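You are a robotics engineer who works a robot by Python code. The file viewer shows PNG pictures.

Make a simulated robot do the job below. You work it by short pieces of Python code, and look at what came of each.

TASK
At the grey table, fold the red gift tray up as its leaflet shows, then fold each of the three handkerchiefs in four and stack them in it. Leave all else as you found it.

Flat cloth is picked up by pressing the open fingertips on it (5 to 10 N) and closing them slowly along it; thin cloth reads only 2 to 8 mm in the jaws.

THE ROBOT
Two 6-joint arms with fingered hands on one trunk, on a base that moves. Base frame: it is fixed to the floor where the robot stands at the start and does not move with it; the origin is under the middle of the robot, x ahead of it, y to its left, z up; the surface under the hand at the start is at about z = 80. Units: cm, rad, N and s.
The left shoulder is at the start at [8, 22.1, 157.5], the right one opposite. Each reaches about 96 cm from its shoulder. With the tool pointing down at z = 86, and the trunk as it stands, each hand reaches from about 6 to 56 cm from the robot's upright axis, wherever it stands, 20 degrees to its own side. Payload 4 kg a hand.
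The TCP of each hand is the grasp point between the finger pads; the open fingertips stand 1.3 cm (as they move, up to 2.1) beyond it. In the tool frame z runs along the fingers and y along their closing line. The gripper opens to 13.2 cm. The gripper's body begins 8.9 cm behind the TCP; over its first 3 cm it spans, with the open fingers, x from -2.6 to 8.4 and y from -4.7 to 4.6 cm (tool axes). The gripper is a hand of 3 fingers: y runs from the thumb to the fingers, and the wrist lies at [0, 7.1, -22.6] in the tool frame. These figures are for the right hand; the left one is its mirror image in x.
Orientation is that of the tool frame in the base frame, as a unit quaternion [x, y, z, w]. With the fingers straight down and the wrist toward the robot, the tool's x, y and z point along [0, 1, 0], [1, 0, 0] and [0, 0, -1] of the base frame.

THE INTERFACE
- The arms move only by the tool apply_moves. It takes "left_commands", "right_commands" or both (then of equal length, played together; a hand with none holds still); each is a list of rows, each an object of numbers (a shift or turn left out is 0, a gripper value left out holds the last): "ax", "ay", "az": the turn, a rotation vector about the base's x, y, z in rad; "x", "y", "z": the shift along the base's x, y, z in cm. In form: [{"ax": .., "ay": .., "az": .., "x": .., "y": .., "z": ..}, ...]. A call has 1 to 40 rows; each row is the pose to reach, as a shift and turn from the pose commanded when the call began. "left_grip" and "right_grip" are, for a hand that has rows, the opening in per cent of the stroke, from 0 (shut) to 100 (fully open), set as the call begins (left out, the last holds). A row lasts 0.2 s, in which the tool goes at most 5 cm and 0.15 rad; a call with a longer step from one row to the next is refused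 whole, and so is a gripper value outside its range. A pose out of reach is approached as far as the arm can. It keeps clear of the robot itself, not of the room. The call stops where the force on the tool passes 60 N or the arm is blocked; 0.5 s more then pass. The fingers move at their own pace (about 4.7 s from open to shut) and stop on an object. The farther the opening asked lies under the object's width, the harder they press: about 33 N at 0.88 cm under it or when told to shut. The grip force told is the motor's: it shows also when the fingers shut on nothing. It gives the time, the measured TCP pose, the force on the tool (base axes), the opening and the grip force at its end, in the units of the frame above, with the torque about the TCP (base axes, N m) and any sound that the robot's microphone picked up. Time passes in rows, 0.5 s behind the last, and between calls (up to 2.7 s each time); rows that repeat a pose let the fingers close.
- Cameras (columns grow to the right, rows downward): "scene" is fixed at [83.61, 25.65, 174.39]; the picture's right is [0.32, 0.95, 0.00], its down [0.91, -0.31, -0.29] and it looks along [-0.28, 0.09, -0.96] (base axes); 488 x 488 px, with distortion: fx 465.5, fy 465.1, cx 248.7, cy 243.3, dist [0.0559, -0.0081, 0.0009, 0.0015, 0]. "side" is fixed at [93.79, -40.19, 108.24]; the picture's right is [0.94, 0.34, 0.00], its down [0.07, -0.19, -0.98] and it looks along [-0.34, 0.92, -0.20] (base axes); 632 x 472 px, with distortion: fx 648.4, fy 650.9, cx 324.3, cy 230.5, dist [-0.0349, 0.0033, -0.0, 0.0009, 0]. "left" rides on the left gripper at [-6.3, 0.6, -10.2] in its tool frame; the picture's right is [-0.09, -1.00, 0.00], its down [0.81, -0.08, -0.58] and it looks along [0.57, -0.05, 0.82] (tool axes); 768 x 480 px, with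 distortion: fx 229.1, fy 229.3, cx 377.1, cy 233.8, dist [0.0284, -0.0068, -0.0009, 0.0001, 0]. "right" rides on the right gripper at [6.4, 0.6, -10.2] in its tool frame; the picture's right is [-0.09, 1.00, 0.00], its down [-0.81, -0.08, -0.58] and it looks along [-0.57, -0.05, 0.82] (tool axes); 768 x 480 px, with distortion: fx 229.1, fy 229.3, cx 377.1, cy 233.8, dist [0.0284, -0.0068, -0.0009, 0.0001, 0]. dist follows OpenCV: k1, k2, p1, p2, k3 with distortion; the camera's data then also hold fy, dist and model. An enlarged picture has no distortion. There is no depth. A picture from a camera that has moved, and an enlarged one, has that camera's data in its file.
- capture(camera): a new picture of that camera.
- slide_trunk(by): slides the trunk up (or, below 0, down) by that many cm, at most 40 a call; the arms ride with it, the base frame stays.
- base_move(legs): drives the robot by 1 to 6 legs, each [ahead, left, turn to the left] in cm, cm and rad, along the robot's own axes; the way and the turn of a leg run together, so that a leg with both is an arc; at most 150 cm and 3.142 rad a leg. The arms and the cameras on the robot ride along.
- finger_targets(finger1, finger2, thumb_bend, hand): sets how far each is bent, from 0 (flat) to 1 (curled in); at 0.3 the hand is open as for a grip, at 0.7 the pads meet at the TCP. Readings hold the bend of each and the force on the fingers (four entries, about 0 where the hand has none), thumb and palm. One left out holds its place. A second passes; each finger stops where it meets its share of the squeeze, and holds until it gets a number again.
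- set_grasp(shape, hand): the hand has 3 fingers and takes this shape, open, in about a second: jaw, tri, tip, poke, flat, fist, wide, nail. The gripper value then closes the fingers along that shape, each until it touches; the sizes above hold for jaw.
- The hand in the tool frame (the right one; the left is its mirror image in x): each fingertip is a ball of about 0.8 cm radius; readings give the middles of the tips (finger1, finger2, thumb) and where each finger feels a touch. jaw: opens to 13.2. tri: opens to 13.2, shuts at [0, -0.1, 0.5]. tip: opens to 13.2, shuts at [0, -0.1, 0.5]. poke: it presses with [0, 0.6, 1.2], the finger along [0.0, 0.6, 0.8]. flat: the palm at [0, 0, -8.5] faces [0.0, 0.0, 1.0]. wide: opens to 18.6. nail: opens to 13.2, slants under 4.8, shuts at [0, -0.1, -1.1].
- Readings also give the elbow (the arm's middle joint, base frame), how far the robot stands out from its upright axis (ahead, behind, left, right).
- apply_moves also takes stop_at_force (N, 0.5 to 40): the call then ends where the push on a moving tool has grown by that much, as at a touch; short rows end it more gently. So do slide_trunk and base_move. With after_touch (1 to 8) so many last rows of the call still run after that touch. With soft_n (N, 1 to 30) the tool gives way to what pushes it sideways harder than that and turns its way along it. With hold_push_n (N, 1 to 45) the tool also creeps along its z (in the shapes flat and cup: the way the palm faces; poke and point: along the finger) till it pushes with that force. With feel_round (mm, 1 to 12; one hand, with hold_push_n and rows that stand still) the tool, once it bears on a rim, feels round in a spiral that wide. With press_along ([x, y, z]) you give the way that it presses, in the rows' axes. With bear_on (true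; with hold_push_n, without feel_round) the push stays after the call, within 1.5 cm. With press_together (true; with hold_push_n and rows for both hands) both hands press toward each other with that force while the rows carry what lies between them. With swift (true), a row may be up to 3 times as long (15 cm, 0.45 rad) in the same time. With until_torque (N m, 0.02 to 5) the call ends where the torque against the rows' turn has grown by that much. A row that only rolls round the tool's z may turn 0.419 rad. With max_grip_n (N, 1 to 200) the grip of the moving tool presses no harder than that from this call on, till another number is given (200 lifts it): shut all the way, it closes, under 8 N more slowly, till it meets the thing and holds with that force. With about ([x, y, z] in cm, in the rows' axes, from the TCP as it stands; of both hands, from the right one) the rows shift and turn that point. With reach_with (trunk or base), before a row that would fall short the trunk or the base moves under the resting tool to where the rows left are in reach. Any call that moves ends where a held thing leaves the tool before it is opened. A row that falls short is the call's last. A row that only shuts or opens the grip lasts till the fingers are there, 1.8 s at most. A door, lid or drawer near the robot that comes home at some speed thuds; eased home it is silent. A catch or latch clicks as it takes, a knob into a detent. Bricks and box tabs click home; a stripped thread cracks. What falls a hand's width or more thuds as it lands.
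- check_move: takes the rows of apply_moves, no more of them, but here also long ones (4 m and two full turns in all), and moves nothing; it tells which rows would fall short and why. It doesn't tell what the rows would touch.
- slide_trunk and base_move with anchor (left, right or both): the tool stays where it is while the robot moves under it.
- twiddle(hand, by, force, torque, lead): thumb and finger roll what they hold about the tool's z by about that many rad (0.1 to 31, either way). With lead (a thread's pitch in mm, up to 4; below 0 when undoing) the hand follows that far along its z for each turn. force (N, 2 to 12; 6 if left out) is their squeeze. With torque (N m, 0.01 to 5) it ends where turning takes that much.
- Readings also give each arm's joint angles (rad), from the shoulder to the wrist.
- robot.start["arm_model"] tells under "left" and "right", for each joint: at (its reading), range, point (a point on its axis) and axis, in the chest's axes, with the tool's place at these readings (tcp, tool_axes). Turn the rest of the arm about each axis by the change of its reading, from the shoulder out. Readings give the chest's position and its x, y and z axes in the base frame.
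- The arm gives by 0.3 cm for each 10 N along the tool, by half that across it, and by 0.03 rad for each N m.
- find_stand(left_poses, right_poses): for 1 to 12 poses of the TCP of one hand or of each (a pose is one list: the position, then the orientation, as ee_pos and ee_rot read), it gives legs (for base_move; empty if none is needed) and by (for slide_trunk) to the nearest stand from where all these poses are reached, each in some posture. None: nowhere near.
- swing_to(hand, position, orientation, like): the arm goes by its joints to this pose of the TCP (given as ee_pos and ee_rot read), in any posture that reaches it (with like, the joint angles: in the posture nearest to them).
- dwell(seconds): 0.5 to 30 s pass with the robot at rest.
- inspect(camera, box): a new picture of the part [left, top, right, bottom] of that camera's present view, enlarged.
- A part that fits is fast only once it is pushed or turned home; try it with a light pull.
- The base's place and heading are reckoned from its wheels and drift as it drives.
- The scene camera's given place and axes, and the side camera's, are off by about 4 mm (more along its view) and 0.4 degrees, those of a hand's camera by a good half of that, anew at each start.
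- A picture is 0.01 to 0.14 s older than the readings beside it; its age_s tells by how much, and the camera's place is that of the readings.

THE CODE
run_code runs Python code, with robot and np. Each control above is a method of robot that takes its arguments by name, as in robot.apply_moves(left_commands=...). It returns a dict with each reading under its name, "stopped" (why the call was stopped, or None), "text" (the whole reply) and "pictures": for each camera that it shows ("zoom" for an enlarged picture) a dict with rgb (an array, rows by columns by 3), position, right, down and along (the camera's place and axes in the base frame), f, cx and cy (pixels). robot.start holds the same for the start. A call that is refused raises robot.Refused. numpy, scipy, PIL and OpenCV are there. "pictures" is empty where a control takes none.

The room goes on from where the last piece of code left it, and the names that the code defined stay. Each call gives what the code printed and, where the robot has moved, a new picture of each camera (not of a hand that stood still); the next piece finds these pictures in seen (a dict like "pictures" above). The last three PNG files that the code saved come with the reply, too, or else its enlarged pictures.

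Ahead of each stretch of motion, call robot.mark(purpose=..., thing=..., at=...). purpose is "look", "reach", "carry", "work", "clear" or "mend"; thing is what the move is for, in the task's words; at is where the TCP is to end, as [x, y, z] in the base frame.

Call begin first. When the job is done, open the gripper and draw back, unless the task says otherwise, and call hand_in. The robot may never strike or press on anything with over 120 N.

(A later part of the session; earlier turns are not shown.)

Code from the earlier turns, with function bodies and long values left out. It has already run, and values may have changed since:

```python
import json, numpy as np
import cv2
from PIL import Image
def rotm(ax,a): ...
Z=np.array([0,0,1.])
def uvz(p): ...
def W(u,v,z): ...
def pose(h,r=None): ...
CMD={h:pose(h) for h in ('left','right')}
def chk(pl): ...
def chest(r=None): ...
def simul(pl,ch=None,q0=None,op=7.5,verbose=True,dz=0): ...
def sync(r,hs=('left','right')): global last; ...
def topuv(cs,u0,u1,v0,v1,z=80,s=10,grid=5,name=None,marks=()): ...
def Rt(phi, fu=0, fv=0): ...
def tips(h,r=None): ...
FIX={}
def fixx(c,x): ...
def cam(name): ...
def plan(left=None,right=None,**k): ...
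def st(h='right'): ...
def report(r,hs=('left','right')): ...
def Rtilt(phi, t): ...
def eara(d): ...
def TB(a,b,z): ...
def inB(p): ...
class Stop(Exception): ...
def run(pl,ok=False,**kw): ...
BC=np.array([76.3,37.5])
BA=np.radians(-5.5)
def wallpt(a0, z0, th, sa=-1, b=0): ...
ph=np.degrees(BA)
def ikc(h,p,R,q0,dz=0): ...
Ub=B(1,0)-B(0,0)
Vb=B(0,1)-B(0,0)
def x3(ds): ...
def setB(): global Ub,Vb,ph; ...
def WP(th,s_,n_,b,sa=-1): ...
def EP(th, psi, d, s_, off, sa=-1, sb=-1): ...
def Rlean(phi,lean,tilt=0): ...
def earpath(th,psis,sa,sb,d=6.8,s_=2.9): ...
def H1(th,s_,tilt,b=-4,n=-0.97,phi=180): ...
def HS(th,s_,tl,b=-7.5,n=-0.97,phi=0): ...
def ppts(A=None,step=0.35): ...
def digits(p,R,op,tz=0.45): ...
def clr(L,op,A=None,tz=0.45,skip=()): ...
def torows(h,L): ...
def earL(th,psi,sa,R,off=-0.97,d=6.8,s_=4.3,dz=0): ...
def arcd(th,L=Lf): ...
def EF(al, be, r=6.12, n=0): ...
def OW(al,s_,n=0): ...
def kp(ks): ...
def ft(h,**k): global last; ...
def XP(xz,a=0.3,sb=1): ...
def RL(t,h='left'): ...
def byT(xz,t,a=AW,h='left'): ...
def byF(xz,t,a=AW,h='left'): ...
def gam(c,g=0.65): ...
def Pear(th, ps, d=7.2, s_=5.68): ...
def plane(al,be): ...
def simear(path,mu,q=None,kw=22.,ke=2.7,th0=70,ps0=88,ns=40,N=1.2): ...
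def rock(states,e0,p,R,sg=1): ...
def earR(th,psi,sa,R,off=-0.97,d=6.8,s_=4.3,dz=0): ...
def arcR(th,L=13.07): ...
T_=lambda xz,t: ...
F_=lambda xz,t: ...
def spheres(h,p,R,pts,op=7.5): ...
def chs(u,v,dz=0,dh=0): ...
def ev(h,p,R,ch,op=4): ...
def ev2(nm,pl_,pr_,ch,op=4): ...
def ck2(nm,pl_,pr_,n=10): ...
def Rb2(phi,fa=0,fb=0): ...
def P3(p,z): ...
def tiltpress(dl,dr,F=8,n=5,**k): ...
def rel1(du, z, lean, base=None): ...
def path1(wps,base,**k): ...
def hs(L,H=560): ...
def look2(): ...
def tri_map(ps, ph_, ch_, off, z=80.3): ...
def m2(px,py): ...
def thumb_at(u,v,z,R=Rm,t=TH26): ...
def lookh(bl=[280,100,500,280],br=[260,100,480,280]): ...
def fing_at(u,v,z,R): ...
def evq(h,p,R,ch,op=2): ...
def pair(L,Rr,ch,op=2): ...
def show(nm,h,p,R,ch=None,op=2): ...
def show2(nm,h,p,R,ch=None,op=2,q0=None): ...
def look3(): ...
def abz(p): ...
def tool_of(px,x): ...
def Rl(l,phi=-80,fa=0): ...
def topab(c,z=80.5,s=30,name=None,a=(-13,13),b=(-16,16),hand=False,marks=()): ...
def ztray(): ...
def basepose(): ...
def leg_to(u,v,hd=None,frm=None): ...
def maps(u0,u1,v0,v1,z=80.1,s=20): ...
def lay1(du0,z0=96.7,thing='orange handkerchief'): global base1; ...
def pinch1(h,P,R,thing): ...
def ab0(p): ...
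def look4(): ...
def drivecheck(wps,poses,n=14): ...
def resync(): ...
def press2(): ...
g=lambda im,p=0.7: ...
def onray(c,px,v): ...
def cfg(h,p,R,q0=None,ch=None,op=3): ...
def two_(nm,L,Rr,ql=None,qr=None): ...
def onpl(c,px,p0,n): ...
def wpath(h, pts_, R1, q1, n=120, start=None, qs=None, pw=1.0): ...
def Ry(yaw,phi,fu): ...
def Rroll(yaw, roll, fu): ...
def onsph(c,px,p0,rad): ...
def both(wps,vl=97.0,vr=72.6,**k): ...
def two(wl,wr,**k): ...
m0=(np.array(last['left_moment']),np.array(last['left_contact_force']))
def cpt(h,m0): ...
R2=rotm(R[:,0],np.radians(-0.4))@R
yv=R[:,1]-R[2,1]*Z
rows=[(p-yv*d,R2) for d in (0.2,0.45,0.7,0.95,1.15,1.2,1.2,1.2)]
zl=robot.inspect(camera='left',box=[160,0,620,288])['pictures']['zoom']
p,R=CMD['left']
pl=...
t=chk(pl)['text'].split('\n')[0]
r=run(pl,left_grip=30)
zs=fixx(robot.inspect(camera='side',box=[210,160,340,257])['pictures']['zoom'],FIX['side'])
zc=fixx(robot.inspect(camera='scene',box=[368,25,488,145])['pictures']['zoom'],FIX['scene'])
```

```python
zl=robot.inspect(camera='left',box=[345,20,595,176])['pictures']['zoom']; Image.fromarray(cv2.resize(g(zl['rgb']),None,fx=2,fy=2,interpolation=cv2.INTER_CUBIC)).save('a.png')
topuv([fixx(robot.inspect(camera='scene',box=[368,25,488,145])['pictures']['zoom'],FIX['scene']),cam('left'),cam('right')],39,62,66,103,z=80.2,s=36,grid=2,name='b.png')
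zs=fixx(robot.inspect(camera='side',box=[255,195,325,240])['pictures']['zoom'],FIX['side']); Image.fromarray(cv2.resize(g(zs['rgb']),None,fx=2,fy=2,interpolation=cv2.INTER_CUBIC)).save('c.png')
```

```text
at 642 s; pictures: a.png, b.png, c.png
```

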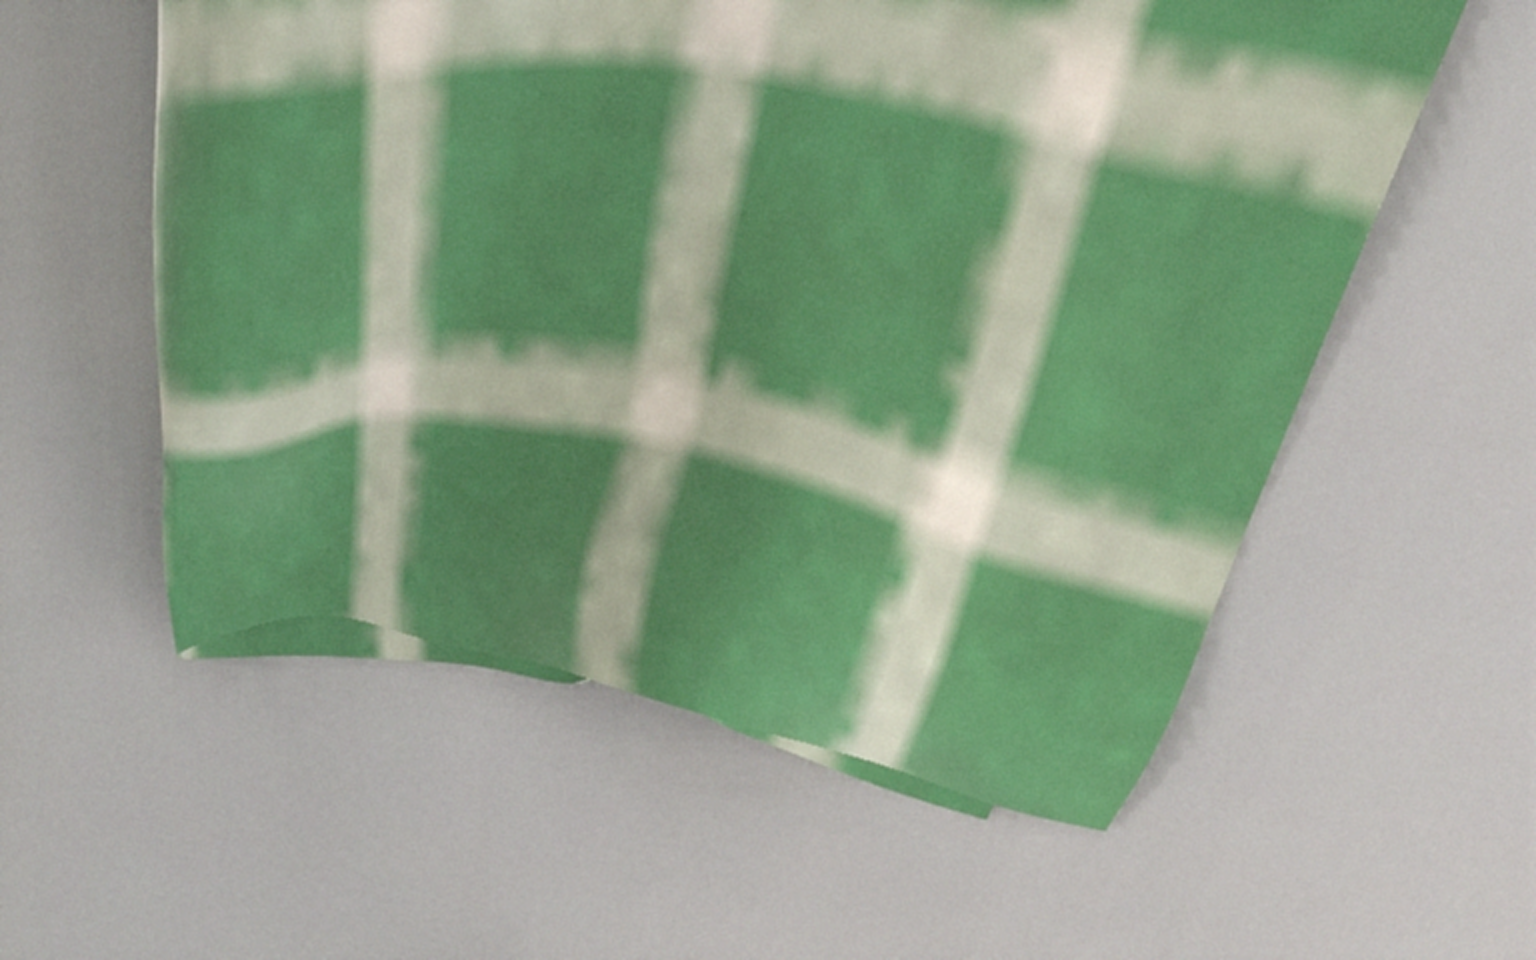

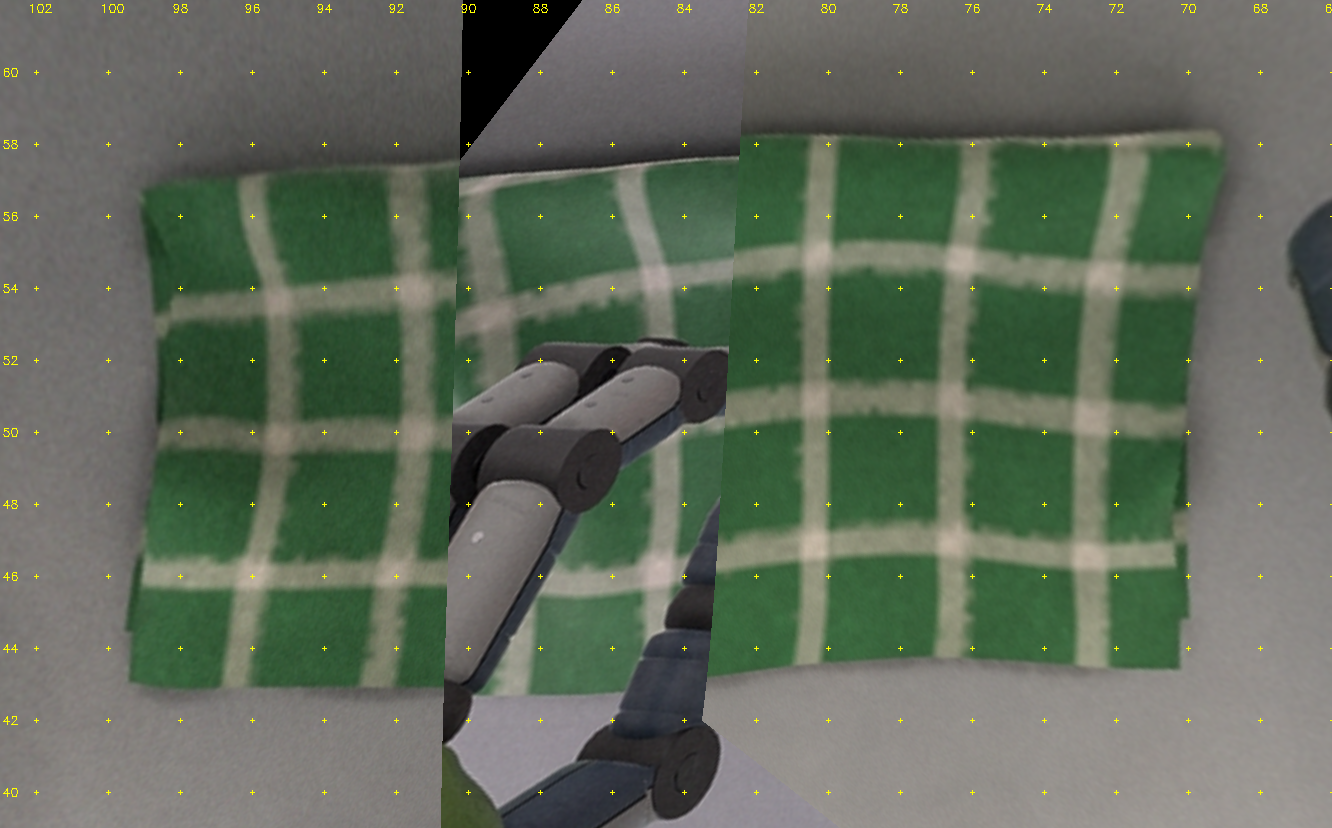

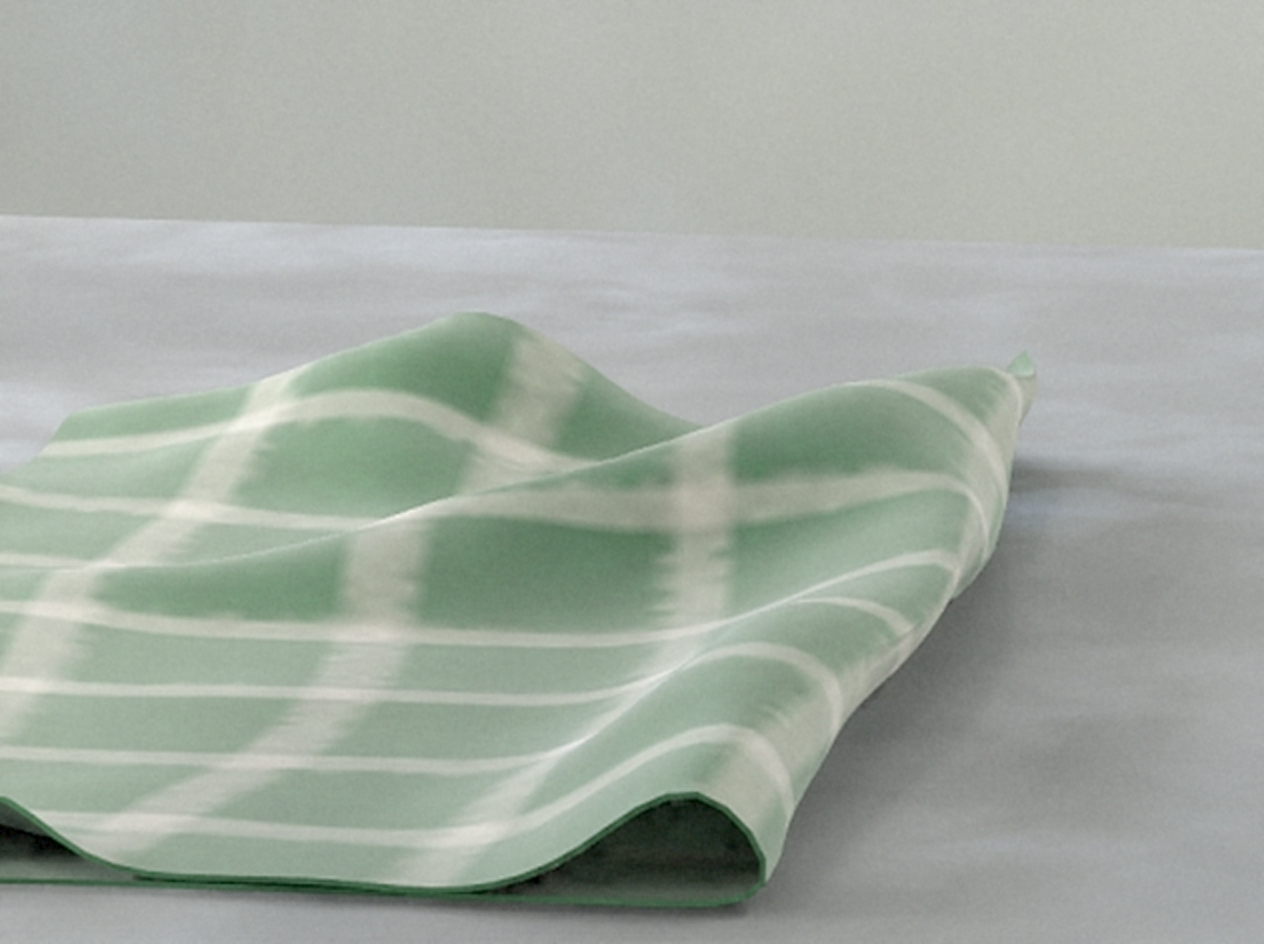

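```python
CMD['left']=pose('left')
P2=np.array([51.0,84.7]); R2f=Rt(89.5,0,-0.9)
pl=plan(left=[(W(47,109,97),Rt(0,33)),(W(44,113,100),Rt(0,40))],right=[(W(53,77,92),Rt(42,17)),(P3(P2,86.5),Rt(89.5,3,-0.9))],v=2.6,w=0.12)
o=simul(pl,op=4); t=chk(pl)['text'].split('\n')[0]; print(t); assert t.startswith('every') and o['dm']>3 and o['right'][1][:,3].min()>4
robot.mark(purpose='reach',thing='green handkerchief',at=P3(P2,81.5).tolist())
r=run(pl,right_grip=33)
topuv(cam('right'),40,62,66,103,z=80.2,s=36,grid=2,name='b.png',marks=[uvz(t)[:2] for t in tips('right')])
```

```text
left n 16 ikerr 0.000 margin 0.11 (j5 row 0) stand 35.8 (row 0) wall 48.9 q [ 0.61 -0.43  0.    2.18  0.03 -1.76 -0.55]
right n 16 ikerr 0.000 margin -0.01 (j5 row 6) stand 11.7 (row 0) wall 44.0 q [-0.81  0.38  0.    0.94 -0.53 -1.78 -0.79]
arm-arm 11.7 (row 0)
every row is in reach
t 645.8 stopped: 
left uvz [ 44.04 113.03  99.98] F(uvz) [ 0.72 -0.53 -0.2 ] open 3.81 gf 0.1 ff [0.1, 0.0, 0.0, 0.0, 0.0, 0.0] dev [ 0.04  0.03 -0.02]
right uvz [51.03 84.71 86.51] F(uvz) [ 0.42 -0.48  1.  ] open 4.29 gf 0.1 ff [0.0, 0.1, 0.0, 0.0, 0.1, 0.1] dev [0.03 0.01 0.01]
   stops so far : 1, the hardest at 71 N
at 646 s; pictures: scene, right, left, side, b.png
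```

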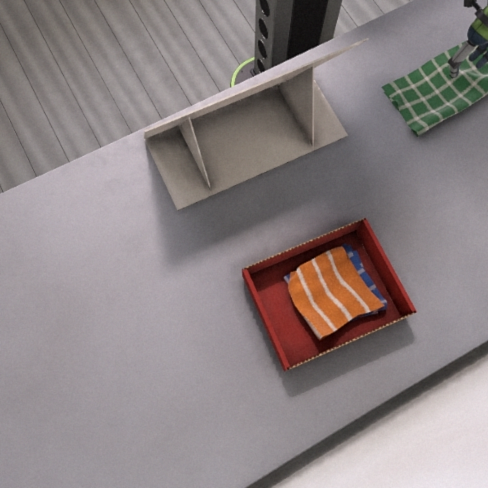

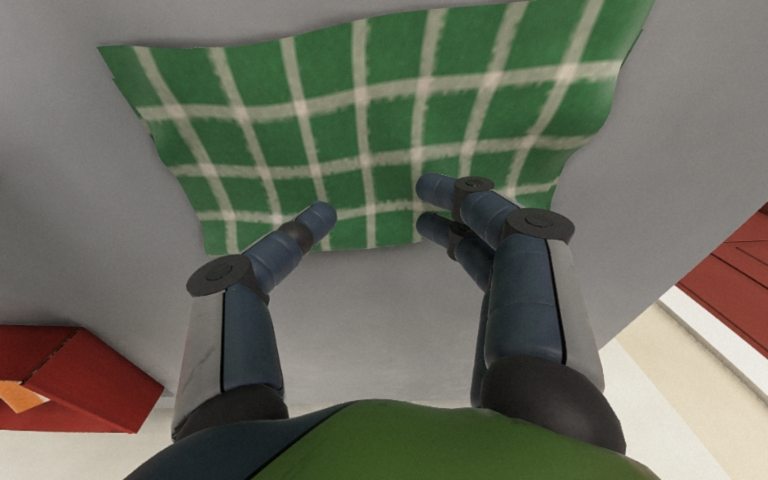

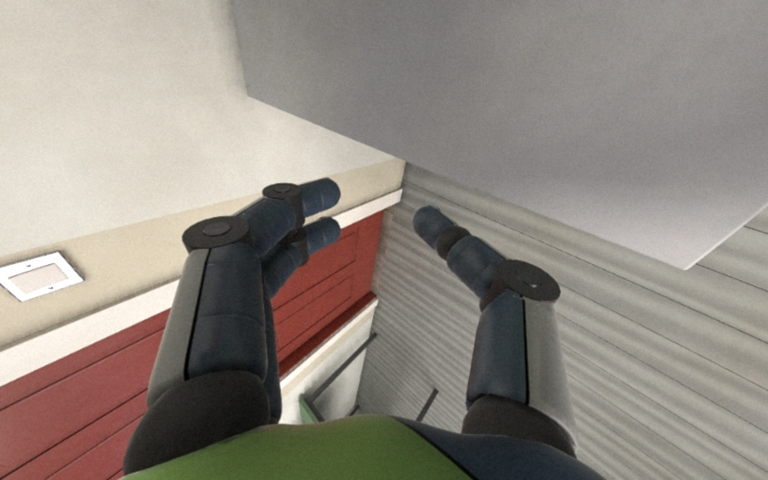

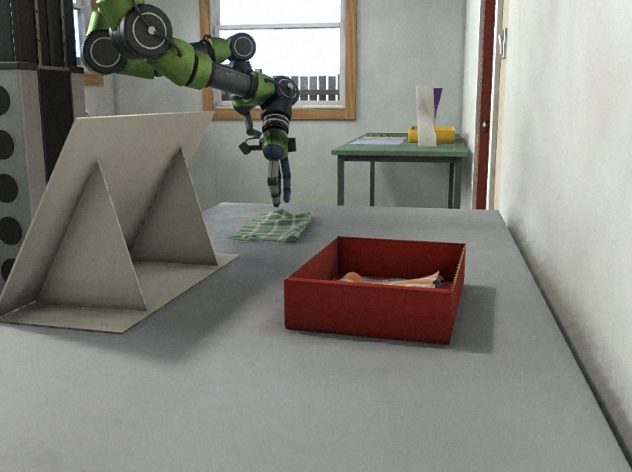

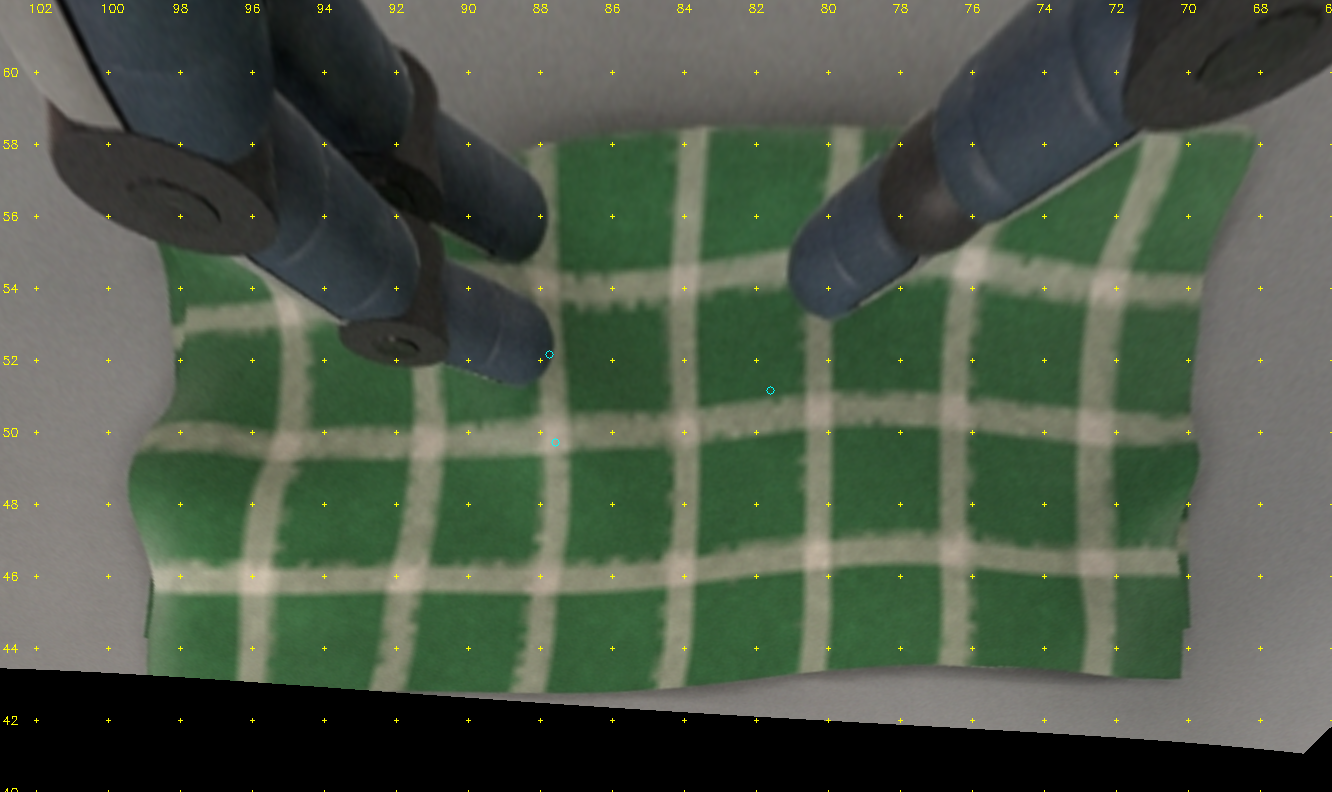

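```python
P2=np.array([51.1,84.3]); R2f=Rt(91,0,-0.9)
pinch1('right',P2,R2f,'green handkerchief')
zr=robot.inspect(camera='right',box=[180,20,580,270])['pictures']['zoom']; Image.fromarray(cv2.resize(g(zr['rgb']),None,fx=1.5,fy=1.5,interpolation=cv2.INTER_CUBIC)).save('a.png')
zs=fixx(robot.inspect(camera='side',box=[210,160,340,257])['pictures']['zoom'],FIX['side']); Image.fromarray(g(zs['rgb'])).save('c.png')
```

```text
every row is in reach
t 648.6 stopped: 
right uvz [51.27 84.41 81.49] F(uvz) [-0.83 -0.66  6.9 ] open 4.42 gf 0.1 ff [0.0, 0.0, 0.0, 0.0, 0.0, 0.0] dev [0. 0. 0.]
   stops so far : 1, the hardest at 71 N
dF [-1.63 -0.01  6.  ] contact [-0.5 -0.1 -0.1]
   tips [[49.86, 87.23, 81.04], [52.34, 87.45, 81.0], [51.45, 81.29, 81.14]] touch [] other F [ 0.68 -0.73 -0.3 ]
t 652.9 stopped: 
right uvz [51.3  84.43 81.56] F(uvz) [ 0.79 -0.14  8.2 ] open 0.03 gf 15.0 ff [0.1, 0.1, 0.0, 0.0, 0.0, 0.0] dev [0. 0. 0.]
   stops so far : 1, the hardest at 71 N
   tips [[50.03, 84.96, 81.03], [52.54, 85.09, 81.1], [51.34, 83.38, 81.17]] touch [] other F [ 0.9  -0.67  0.1 ]
at 653 s; pictures: scene, right, side, a.png, c.png
```

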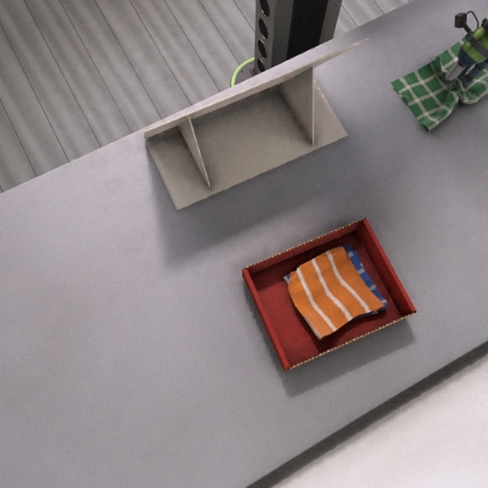

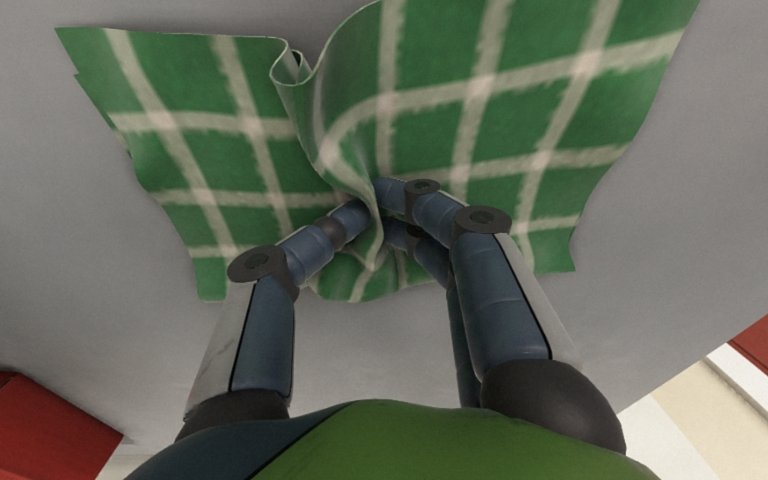

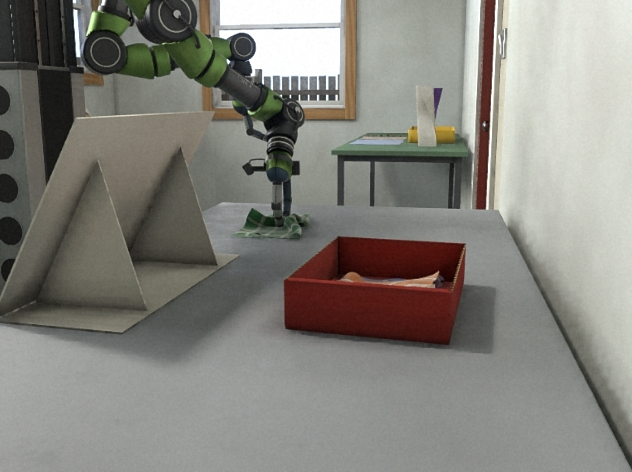

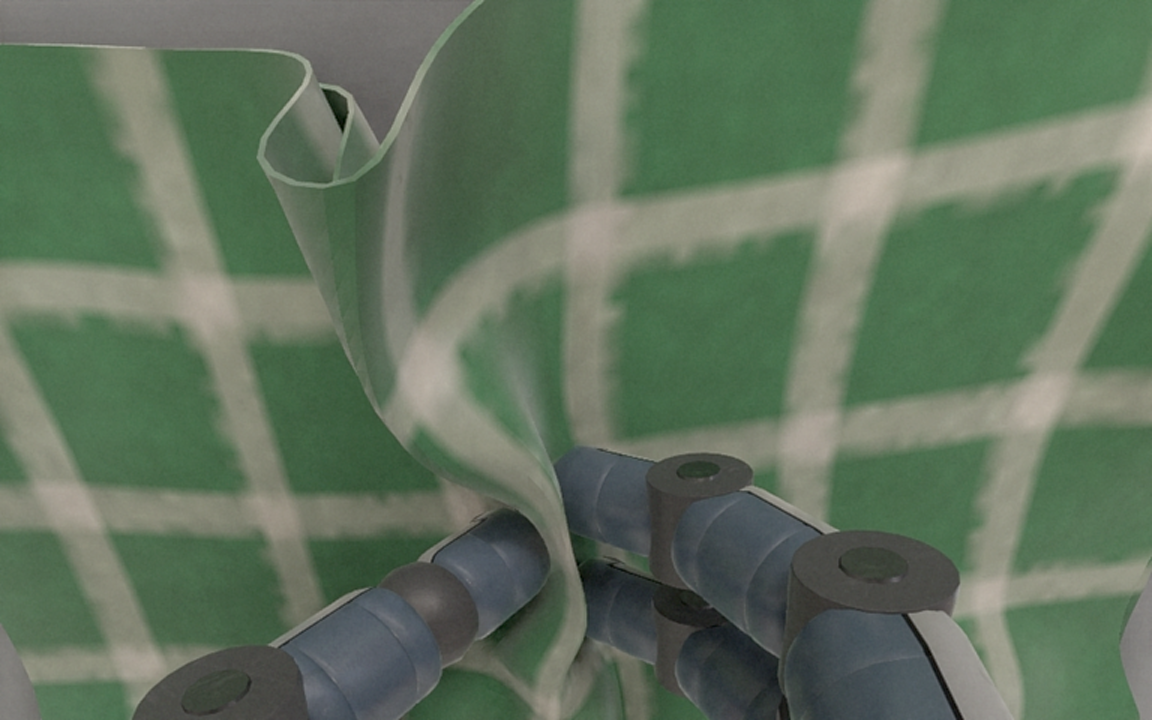

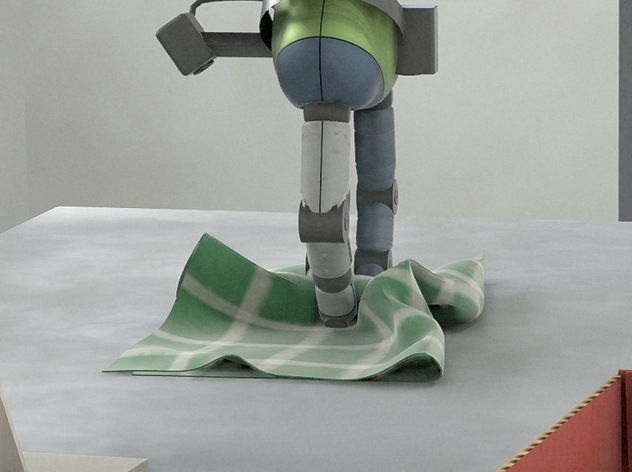

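```python
CMD['right']=pose('right'); p,R=CMD['right']
pl=plan(right=[(P3(P2+[0.2,0.1],83.5),Rt(91,1,-0.5)),(P3(P2+[0.5,0.1],86.5),Rt(91,4,0))],v=0.9,w=0.1)
t=chk(pl)['text'].split('\n')[0]; print(t); assert t.startswith('every')
robot.mark(purpose='work',thing='green handkerchief',at=P3(P2+[2,0],98.5).tolist())
r=run(pl,ok=True); st('right')
zr=robot.inspect(camera='right',box=[180,20,580,270])['pictures']['zoom']; Image.fromarray(cv2.resize(g(zr['rgb']),None,fx=1.5,fy=1.5,interpolation=cv2.INTER_CUBIC)).save('a.png')
zs=fixx(robot.inspect(camera='side',box=[210,160,340,257])['pictures']['zoom'],FIX['side']); Image.fromarray(g(zs['rgb'])).save('c.png')
```

```text
every row is in reach
t 655.0 stopped: 
right uvz [51.45 84.27 86.28] F(uvz) [0.82 0.06 0.3 ] open 0.0 gf 15.3 ff [0.1, 0.0, 0.1, 0.0, 0.0, 0.0] dev [-0.15 -0.13 -0.22]
   stops so far : 1, the hardest at 71 N
   tips [[50.22, 84.73, 85.75], [52.71, 84.94, 85.91], [51.51, 83.23, 85.87]] touch [] other F [ 0.88 -0.77  0.3 ]
at 655 s; pictures: scene, right, side, a.png, c.png
```

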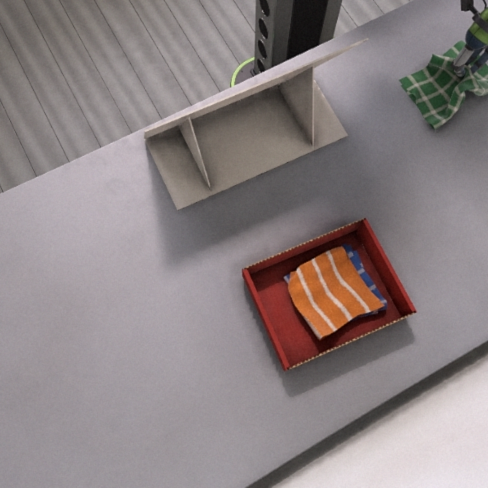

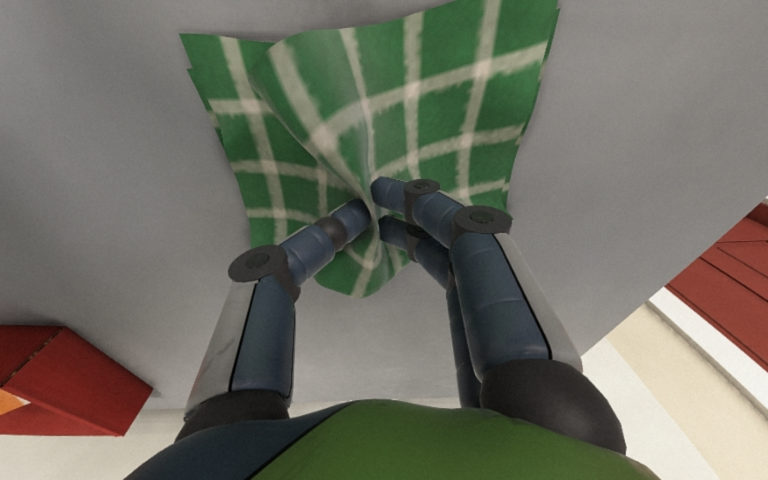

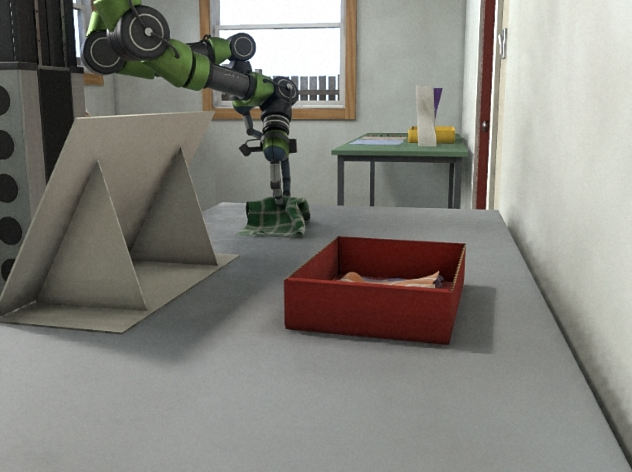

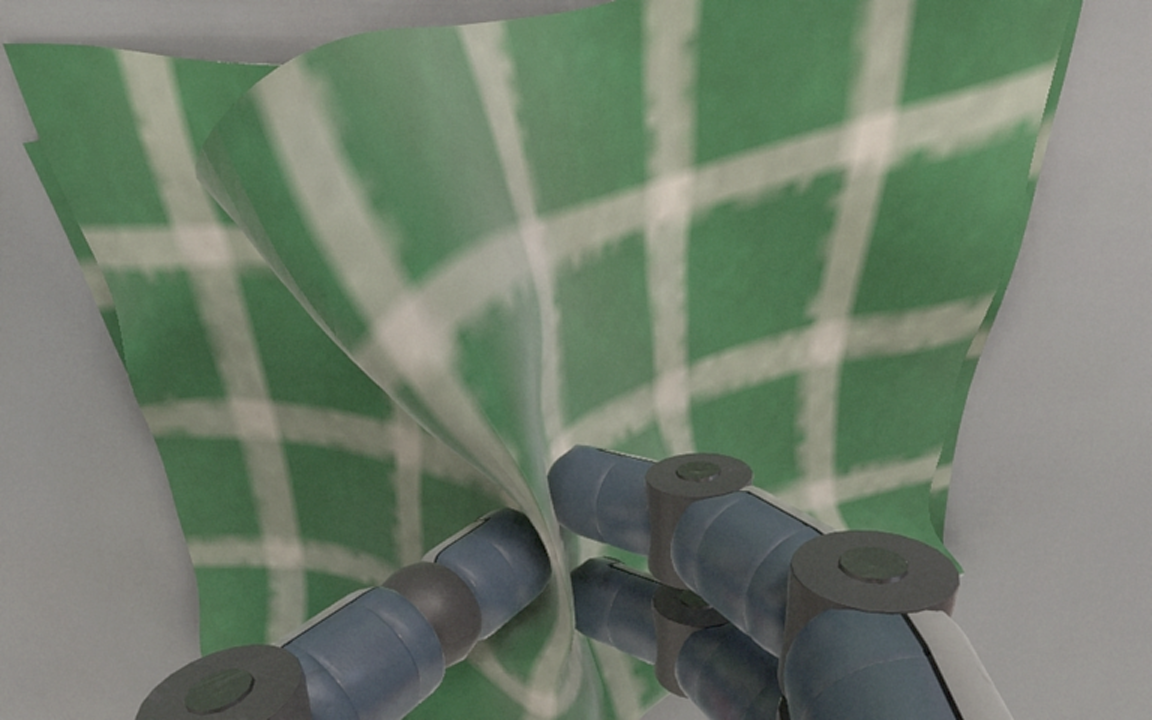

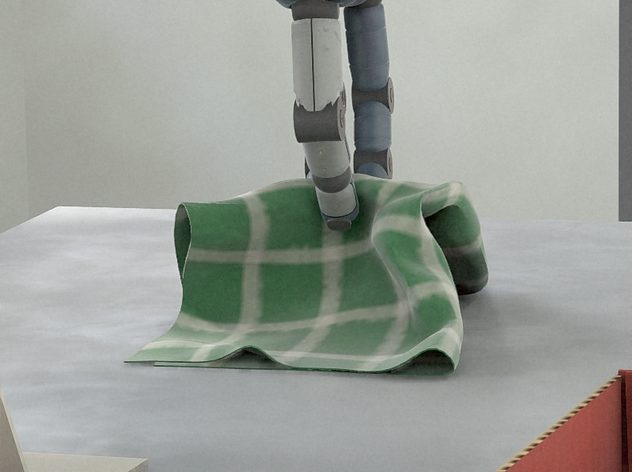

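```python
HO=0*Ub-0.2*Vb
b_=uvz(np.r_[basepose()[:2],0]); print(b_,ph,BC,BA)
def chb(u,v): 
    ch=chest(); return (ch[0]+W(u-b_[0],v-b_[1],0),ch[1])
for su,sv in ((27.5,66),(27.5,70),(27.5,74),(27.5,76)):
    print('stand',su,sv); ch=chb(su,sv)
    for nm,p,R in (('over',TB(0,-7.5,103.5),Rb2(90,10,-17)),('hang',TB(0,-7.5,98),Rb2(90,3,-17)),('mid',TB(0,-1,91),Rb2(90,0,-20)),('end',TB(0,5.3,85.5),Rb2(90,0,-24)),('pat',TB(0,5,83.5),Rb2(0,0,0)),('pat90',TB(0,4,83.5),Rb2(90,0,0))):
        show(nm,'right',p,R,ch)
for p,R in ((W(54,84,99),Rt(91,18)),(W(56,80,104),Rt(91,22)),(W(58,70,104),Rt(88,18,-10)),(W(57,60,104),Rt(88,12,-15))): show('carry','right',p,R)
```

```text
[ 7.12 79.11  0.  ] -5.759311982999076 [79.04 32.49] -0.10051895675289756
stand 27.5 66
  over e0.000 j4 1.75 mg 0.48(j5) cl 6.3
  hang e0.000 j4 1.52 mg 0.47(j5) cl 6.3
  mid e0.000 j4 1.19 mg 0.42(j5) cl 6.8
  end e0.000 j4 0.76 mg 0.41(j5) cl 10.0
  pat e0.000 j4 0.56 mg 0.21(j5) cl 16.3
  pat90 e0.000 j4 1.03 mg 0.63(j5) cl 7.2
stand 27.5 70
  over e0.000 j4 1.72 mg 0.55(j5) cl 6.4
  hang e0.000 j4 1.49 mg 0.55(j5) cl 6.6
  mid e0.000 j4 1.19 mg 0.50(j5) cl 6.8
  end e0.000 j4 0.80 mg 0.47(j5) cl 9.3
  pat e0.000 j4 0.47 mg 0.26(j5) cl 17.7
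  pat90 e0.000 j4 1.01 mg 0.68(j5) cl 7.3
stand 27.5 74
  over e0.000 j4 1.69 mg 0.63(j5) cl 6.7
  hang e0.000 j4 1.45 mg 0.62(j5) cl 6.9
  mid e0.000 j4 1.17 mg 0.57(j5) cl 7.0
  end e0.000 j4 0.81 mg 0.54(j5) cl 8.9
  pat e0.003 j4 0.21 mg 0.18(j3) cl 21.4
  pat90 e0.000 j4 0.98 mg 0.74(j5) cl 7.7
stand 27.5 76
  over e0.000 j4 1.66 mg 0.66(j5) cl 6.8
  hang e0.000 j4 1.43 mg 0.66(j5) cl 7.2
  mid e0.000 j4 1.16 mg 0.61(j5) cl 7.1
  end e0.000 j4 0.81 mg 0.57(j5) cl 8.9
  pat e0.019 j4 0.08 mg 0.05(j3) cl 20.0
  pat90 e0.000 j4 0.96 mg 0.78(j5) cl 8.0
  carry e0.000 j4 1.49 mg 0.05(j5) cl 21.6
  carry e0.000 j4 1.69 mg 0.04(j5) cl 19.7
  carry e0.000 j4 1.70 mg 0.06(j5) cl 13.1
  carry e0.000 j4 1.77 mg 0.12(j5) cl 7.2
at 655 s; pictures: none, as the robot has not moved
```

```python
CMD['right']=pose('right')
pl=plan(right=[(P3(P2+[0.9,0.1],92),Rt(91,9,0)),(P3(P2+[2.2,0.1],98.5),Rt(91,18,0))],v=1.4,w=0.1)
o=simul(pl,op=1); t=chk(pl)['text'].split('\n')[0]; print(t); assert t.startswith('every')
robot.mark(purpose='work',thing='green handkerchief',at=pl['right'][-1][0].tolist())
r=run(pl,ok=True); st('right')
zr=robot.inspect(camera='right',box=[180,20,580,300])['pictures']['zoom']; Image.fromarray(cv2.resize(g(zr['rgb']),None,fx=1.5,fy=1.5,interpolation=cv2.INTER_CUBIC)).save('a.png')
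zs=fixx(robot.inspect(camera='side',box=[215,120,355,235])['pictures']['zoom'],FIX['side']); Image.fromarray(cv2.resize(g(zs['rgb']),None,fx=1.5,fy=1.5,interpolation=cv2.INTER_CUBIC)).save('c.png')
```

```text
right n 11 ikerr 0.000 margin 0.05 (j5 row 10) stand 20.5 (row 0) wall 47.6 q [-0.86  0.22  0.    1.48 -0.74 -1.96 -0.89]
arm-arm 12.3 (row 3)
every row is in reach
t 657.6 stopped: 
right uvz [53.31 84.43 98.44] F(uvz) [ 0.49 -0.7   0.3 ] open 0.0 gf 15.2 ff [0.0, 0.1, 0.0, 0.1, 0.0, 0.0] dev [ 0.01  0.03 -0.06]
   stops so far : 1, the hardest at 71 N
   tips [[52.25, 84.88, 97.63], [54.63, 85.09, 98.38], [53.47, 83.39, 98.06]] touch [] other F [ 0.91 -0.57  0.1 ]
at 658 s; pictures: scene, right, side, a.png, c.png
```

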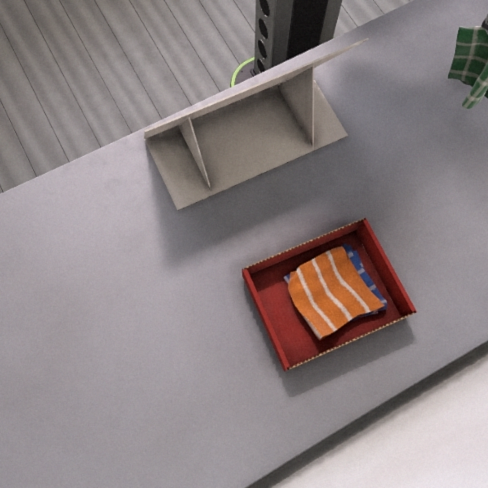

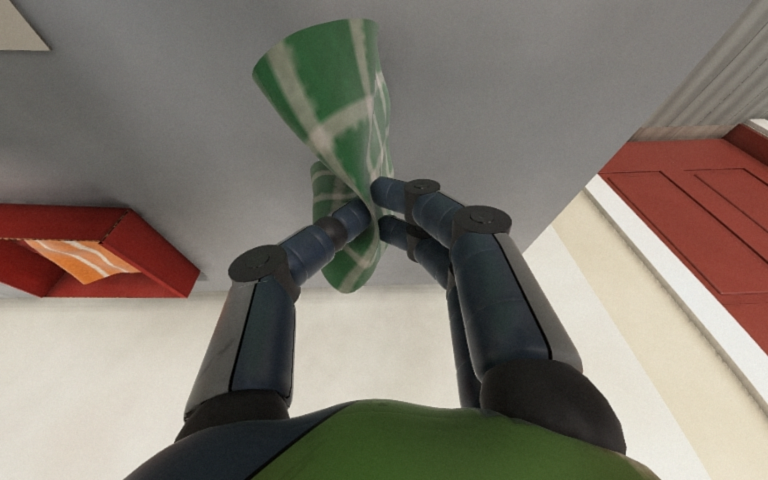

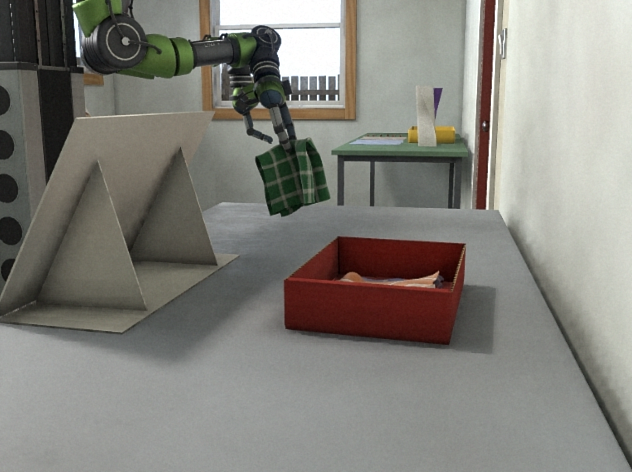

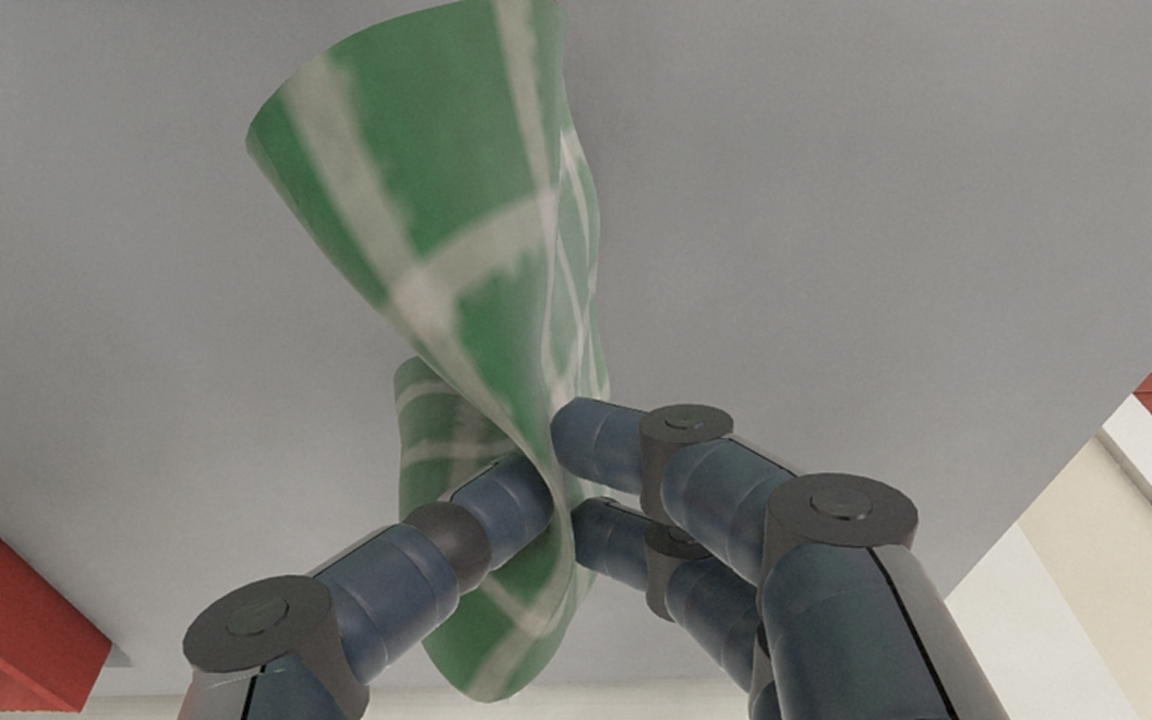

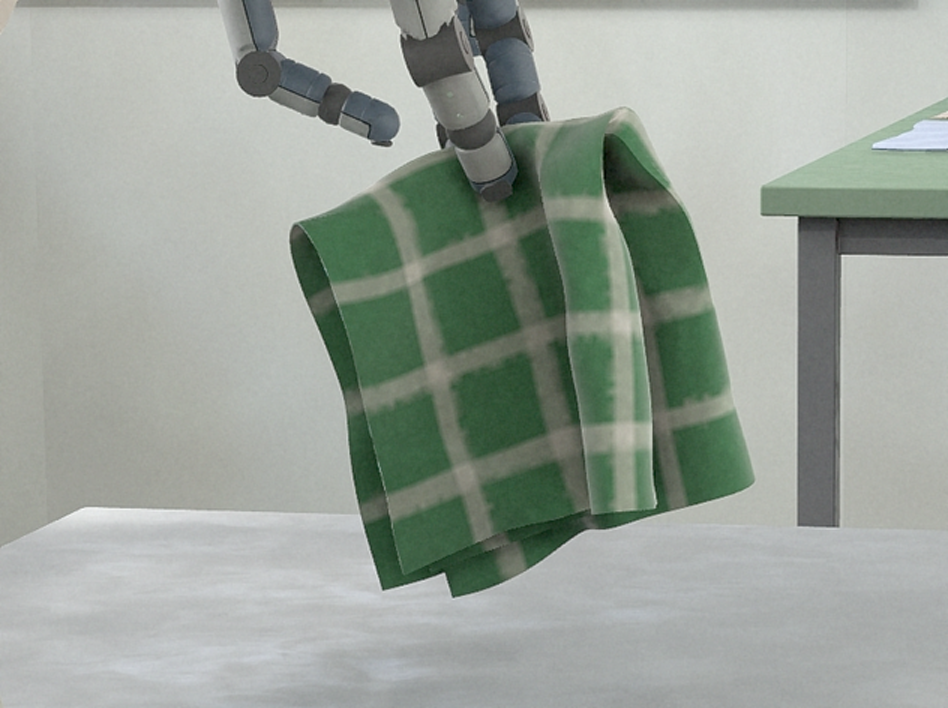

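```python
for f in (0.25,0.5,0.75,1.0):
    dd=f*W(27.5-b_[0],70.5-b_[1],0); ch=chest(); ch=(ch[0]+dd,ch[1]); print([round(float(cfg(h,CMD[h][0]+dd,CMD[h][1],None,ch)['cl']),1) for h in ('left','right')])
robot.mark(purpose='carry',thing='green handkerchief',at=TB(0,5.3,85.5).tolist())
r=robot.base_move(legs=[leg_to(27.5,70.5)]); last=r; print(r['stopped'],basepose(),uvz(np.r_[basepose()[:2],0])); sync(r); resync(); report(r,['left','right'])
pl=plan(right=[(W(75.5,64,103),Rt(89,20,-4)),(TB(-0.5,14,104),Rb2(90,15,-10)),(TB(0,-6.5,102),Rb2(90,5,-16))],v=2.6,w=0.1,rnd=3)
o=simul(pl,op=1); t=chk(pl)['text'].split('\n')[0]; print(t)
```

```text
[44.4, 17.1]
[39.8, 12.8]
[35.2, 9.5]
[30.7, 7.7]
None [15.51 74.25  0.14] [28.29 70.38  0.  ]
left settle [ 0.04  0.03 -0.04]
right settle [ 0.26  0.03 -0.07]
t 661.0 stopped: 
left uvz [ 64.7  104.08 100.  ] F(uvz) [ 0.84 -0.96  0.2 ] open 3.81 gf 0.1 ff [0.1, 0.0, 0.0, 0.1, 0.0, 0.1] dev [-0.04 -0.03  0.04]
right uvz [73.86 75.42 98.48] F(uvz) [ 0.42 -0.48  1.2 ] open 0.0 gf 15.0 ff [0.0, 0.1, 0.1, 0.0, 0.0, 0.1] dev [-0.26 -0.03  0.07]
   stops so far : 1, the hardest at 71 N
right n 22 ikerr 0.000 margin 0.04 (j5 row 2) stand 6.4 (row 15) wall 20.6 q [ 0.18  0.15  0.    1.64 -0.93 -1.51 -1.79]
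arm-arm 14.6 (row 0)
every row is in reach
at 662 s; pictures: scene, right, left, side
```

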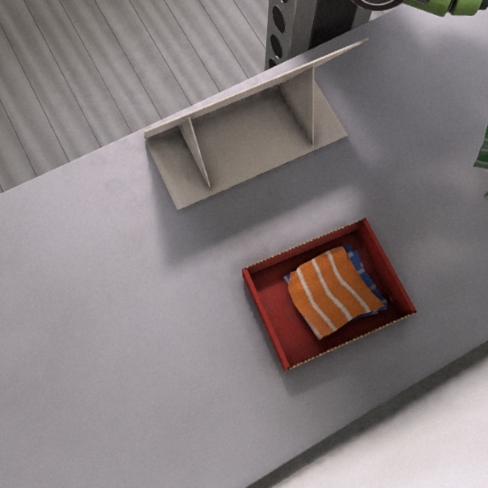

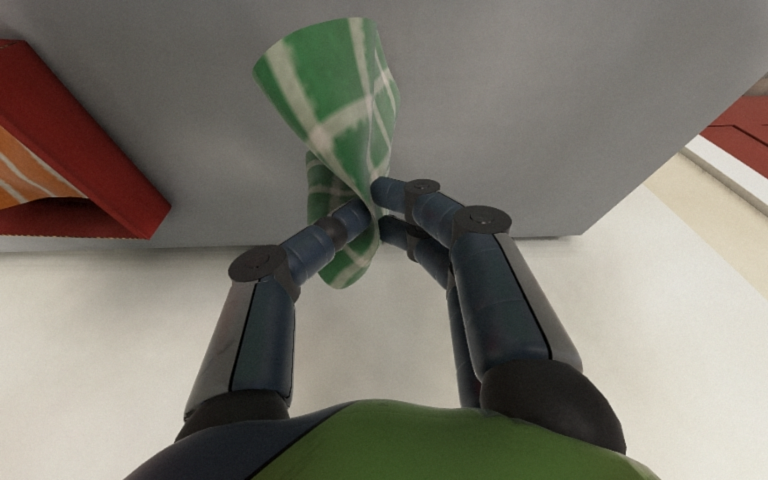

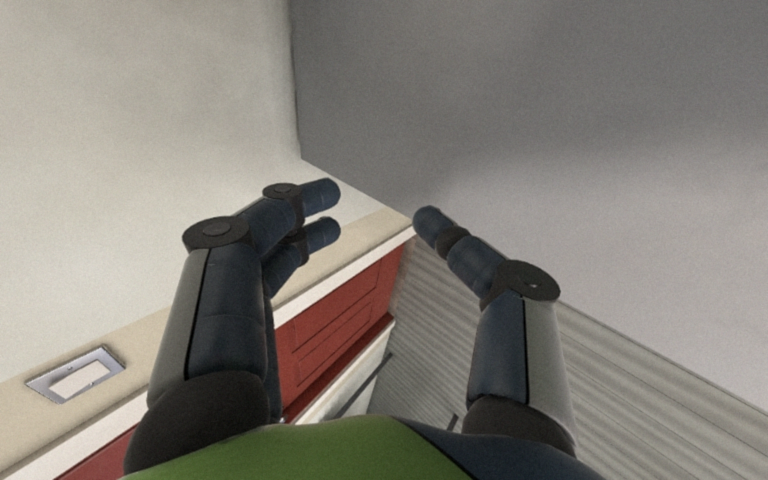

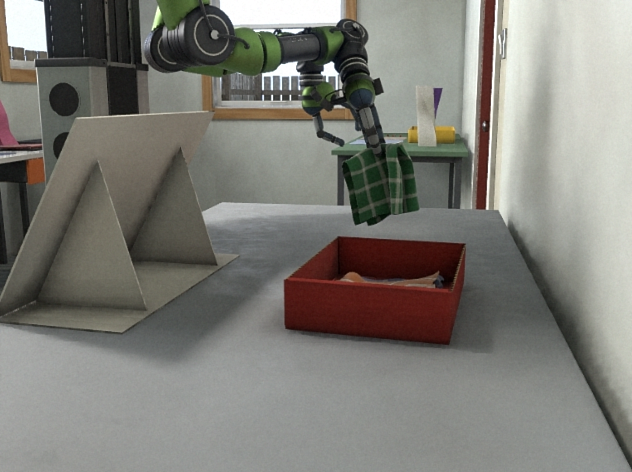

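```python
assert t.startswith('every') and o['right'][1][:,3].min()>4
r=run(pl,ok=True); st('right')
zs=fixx(robot.inspect(camera='side',box=[270,90,500,330])['pictures']['zoom'],FIX['side']); Image.fromarray(cv2.resize(g(zs['rgb']),None,fx=2,fy=2,interpolation=cv2.INTER_CUBIC)).save('c.png')
cR=cam('right'); im=topab(cR,z=86.7,s=26,a=(-14,14),b=(-18,18)); im2=topab(ztray(),z=86.7,s=26,a=(-14,14),b=(-18,18))
Image.fromarray(np.vstack([im,im2])).save('a.png')
```

```text
t 667.2 stopped: 
right uvz [ 78.16  25.69 102.01] F(uvz) [-0.27 -0.36  0.3 ] open 0.0 gf 15.2 ff [0.1, 0.0, 0.0, 0.0, 0.0, 0.1] dev [-0.21 -0.13  0.01]
   stops so far : 1, the hardest at 71 N
   tips [[76.99, 26.11, 101.34], [79.48, 26.09, 101.51], [78.1, 24.58, 101.91]] touch [] other F [ 1.07 -0.29  0.4 ]
at 668 s; pictures: scene, right, side, c.png, a.png
```

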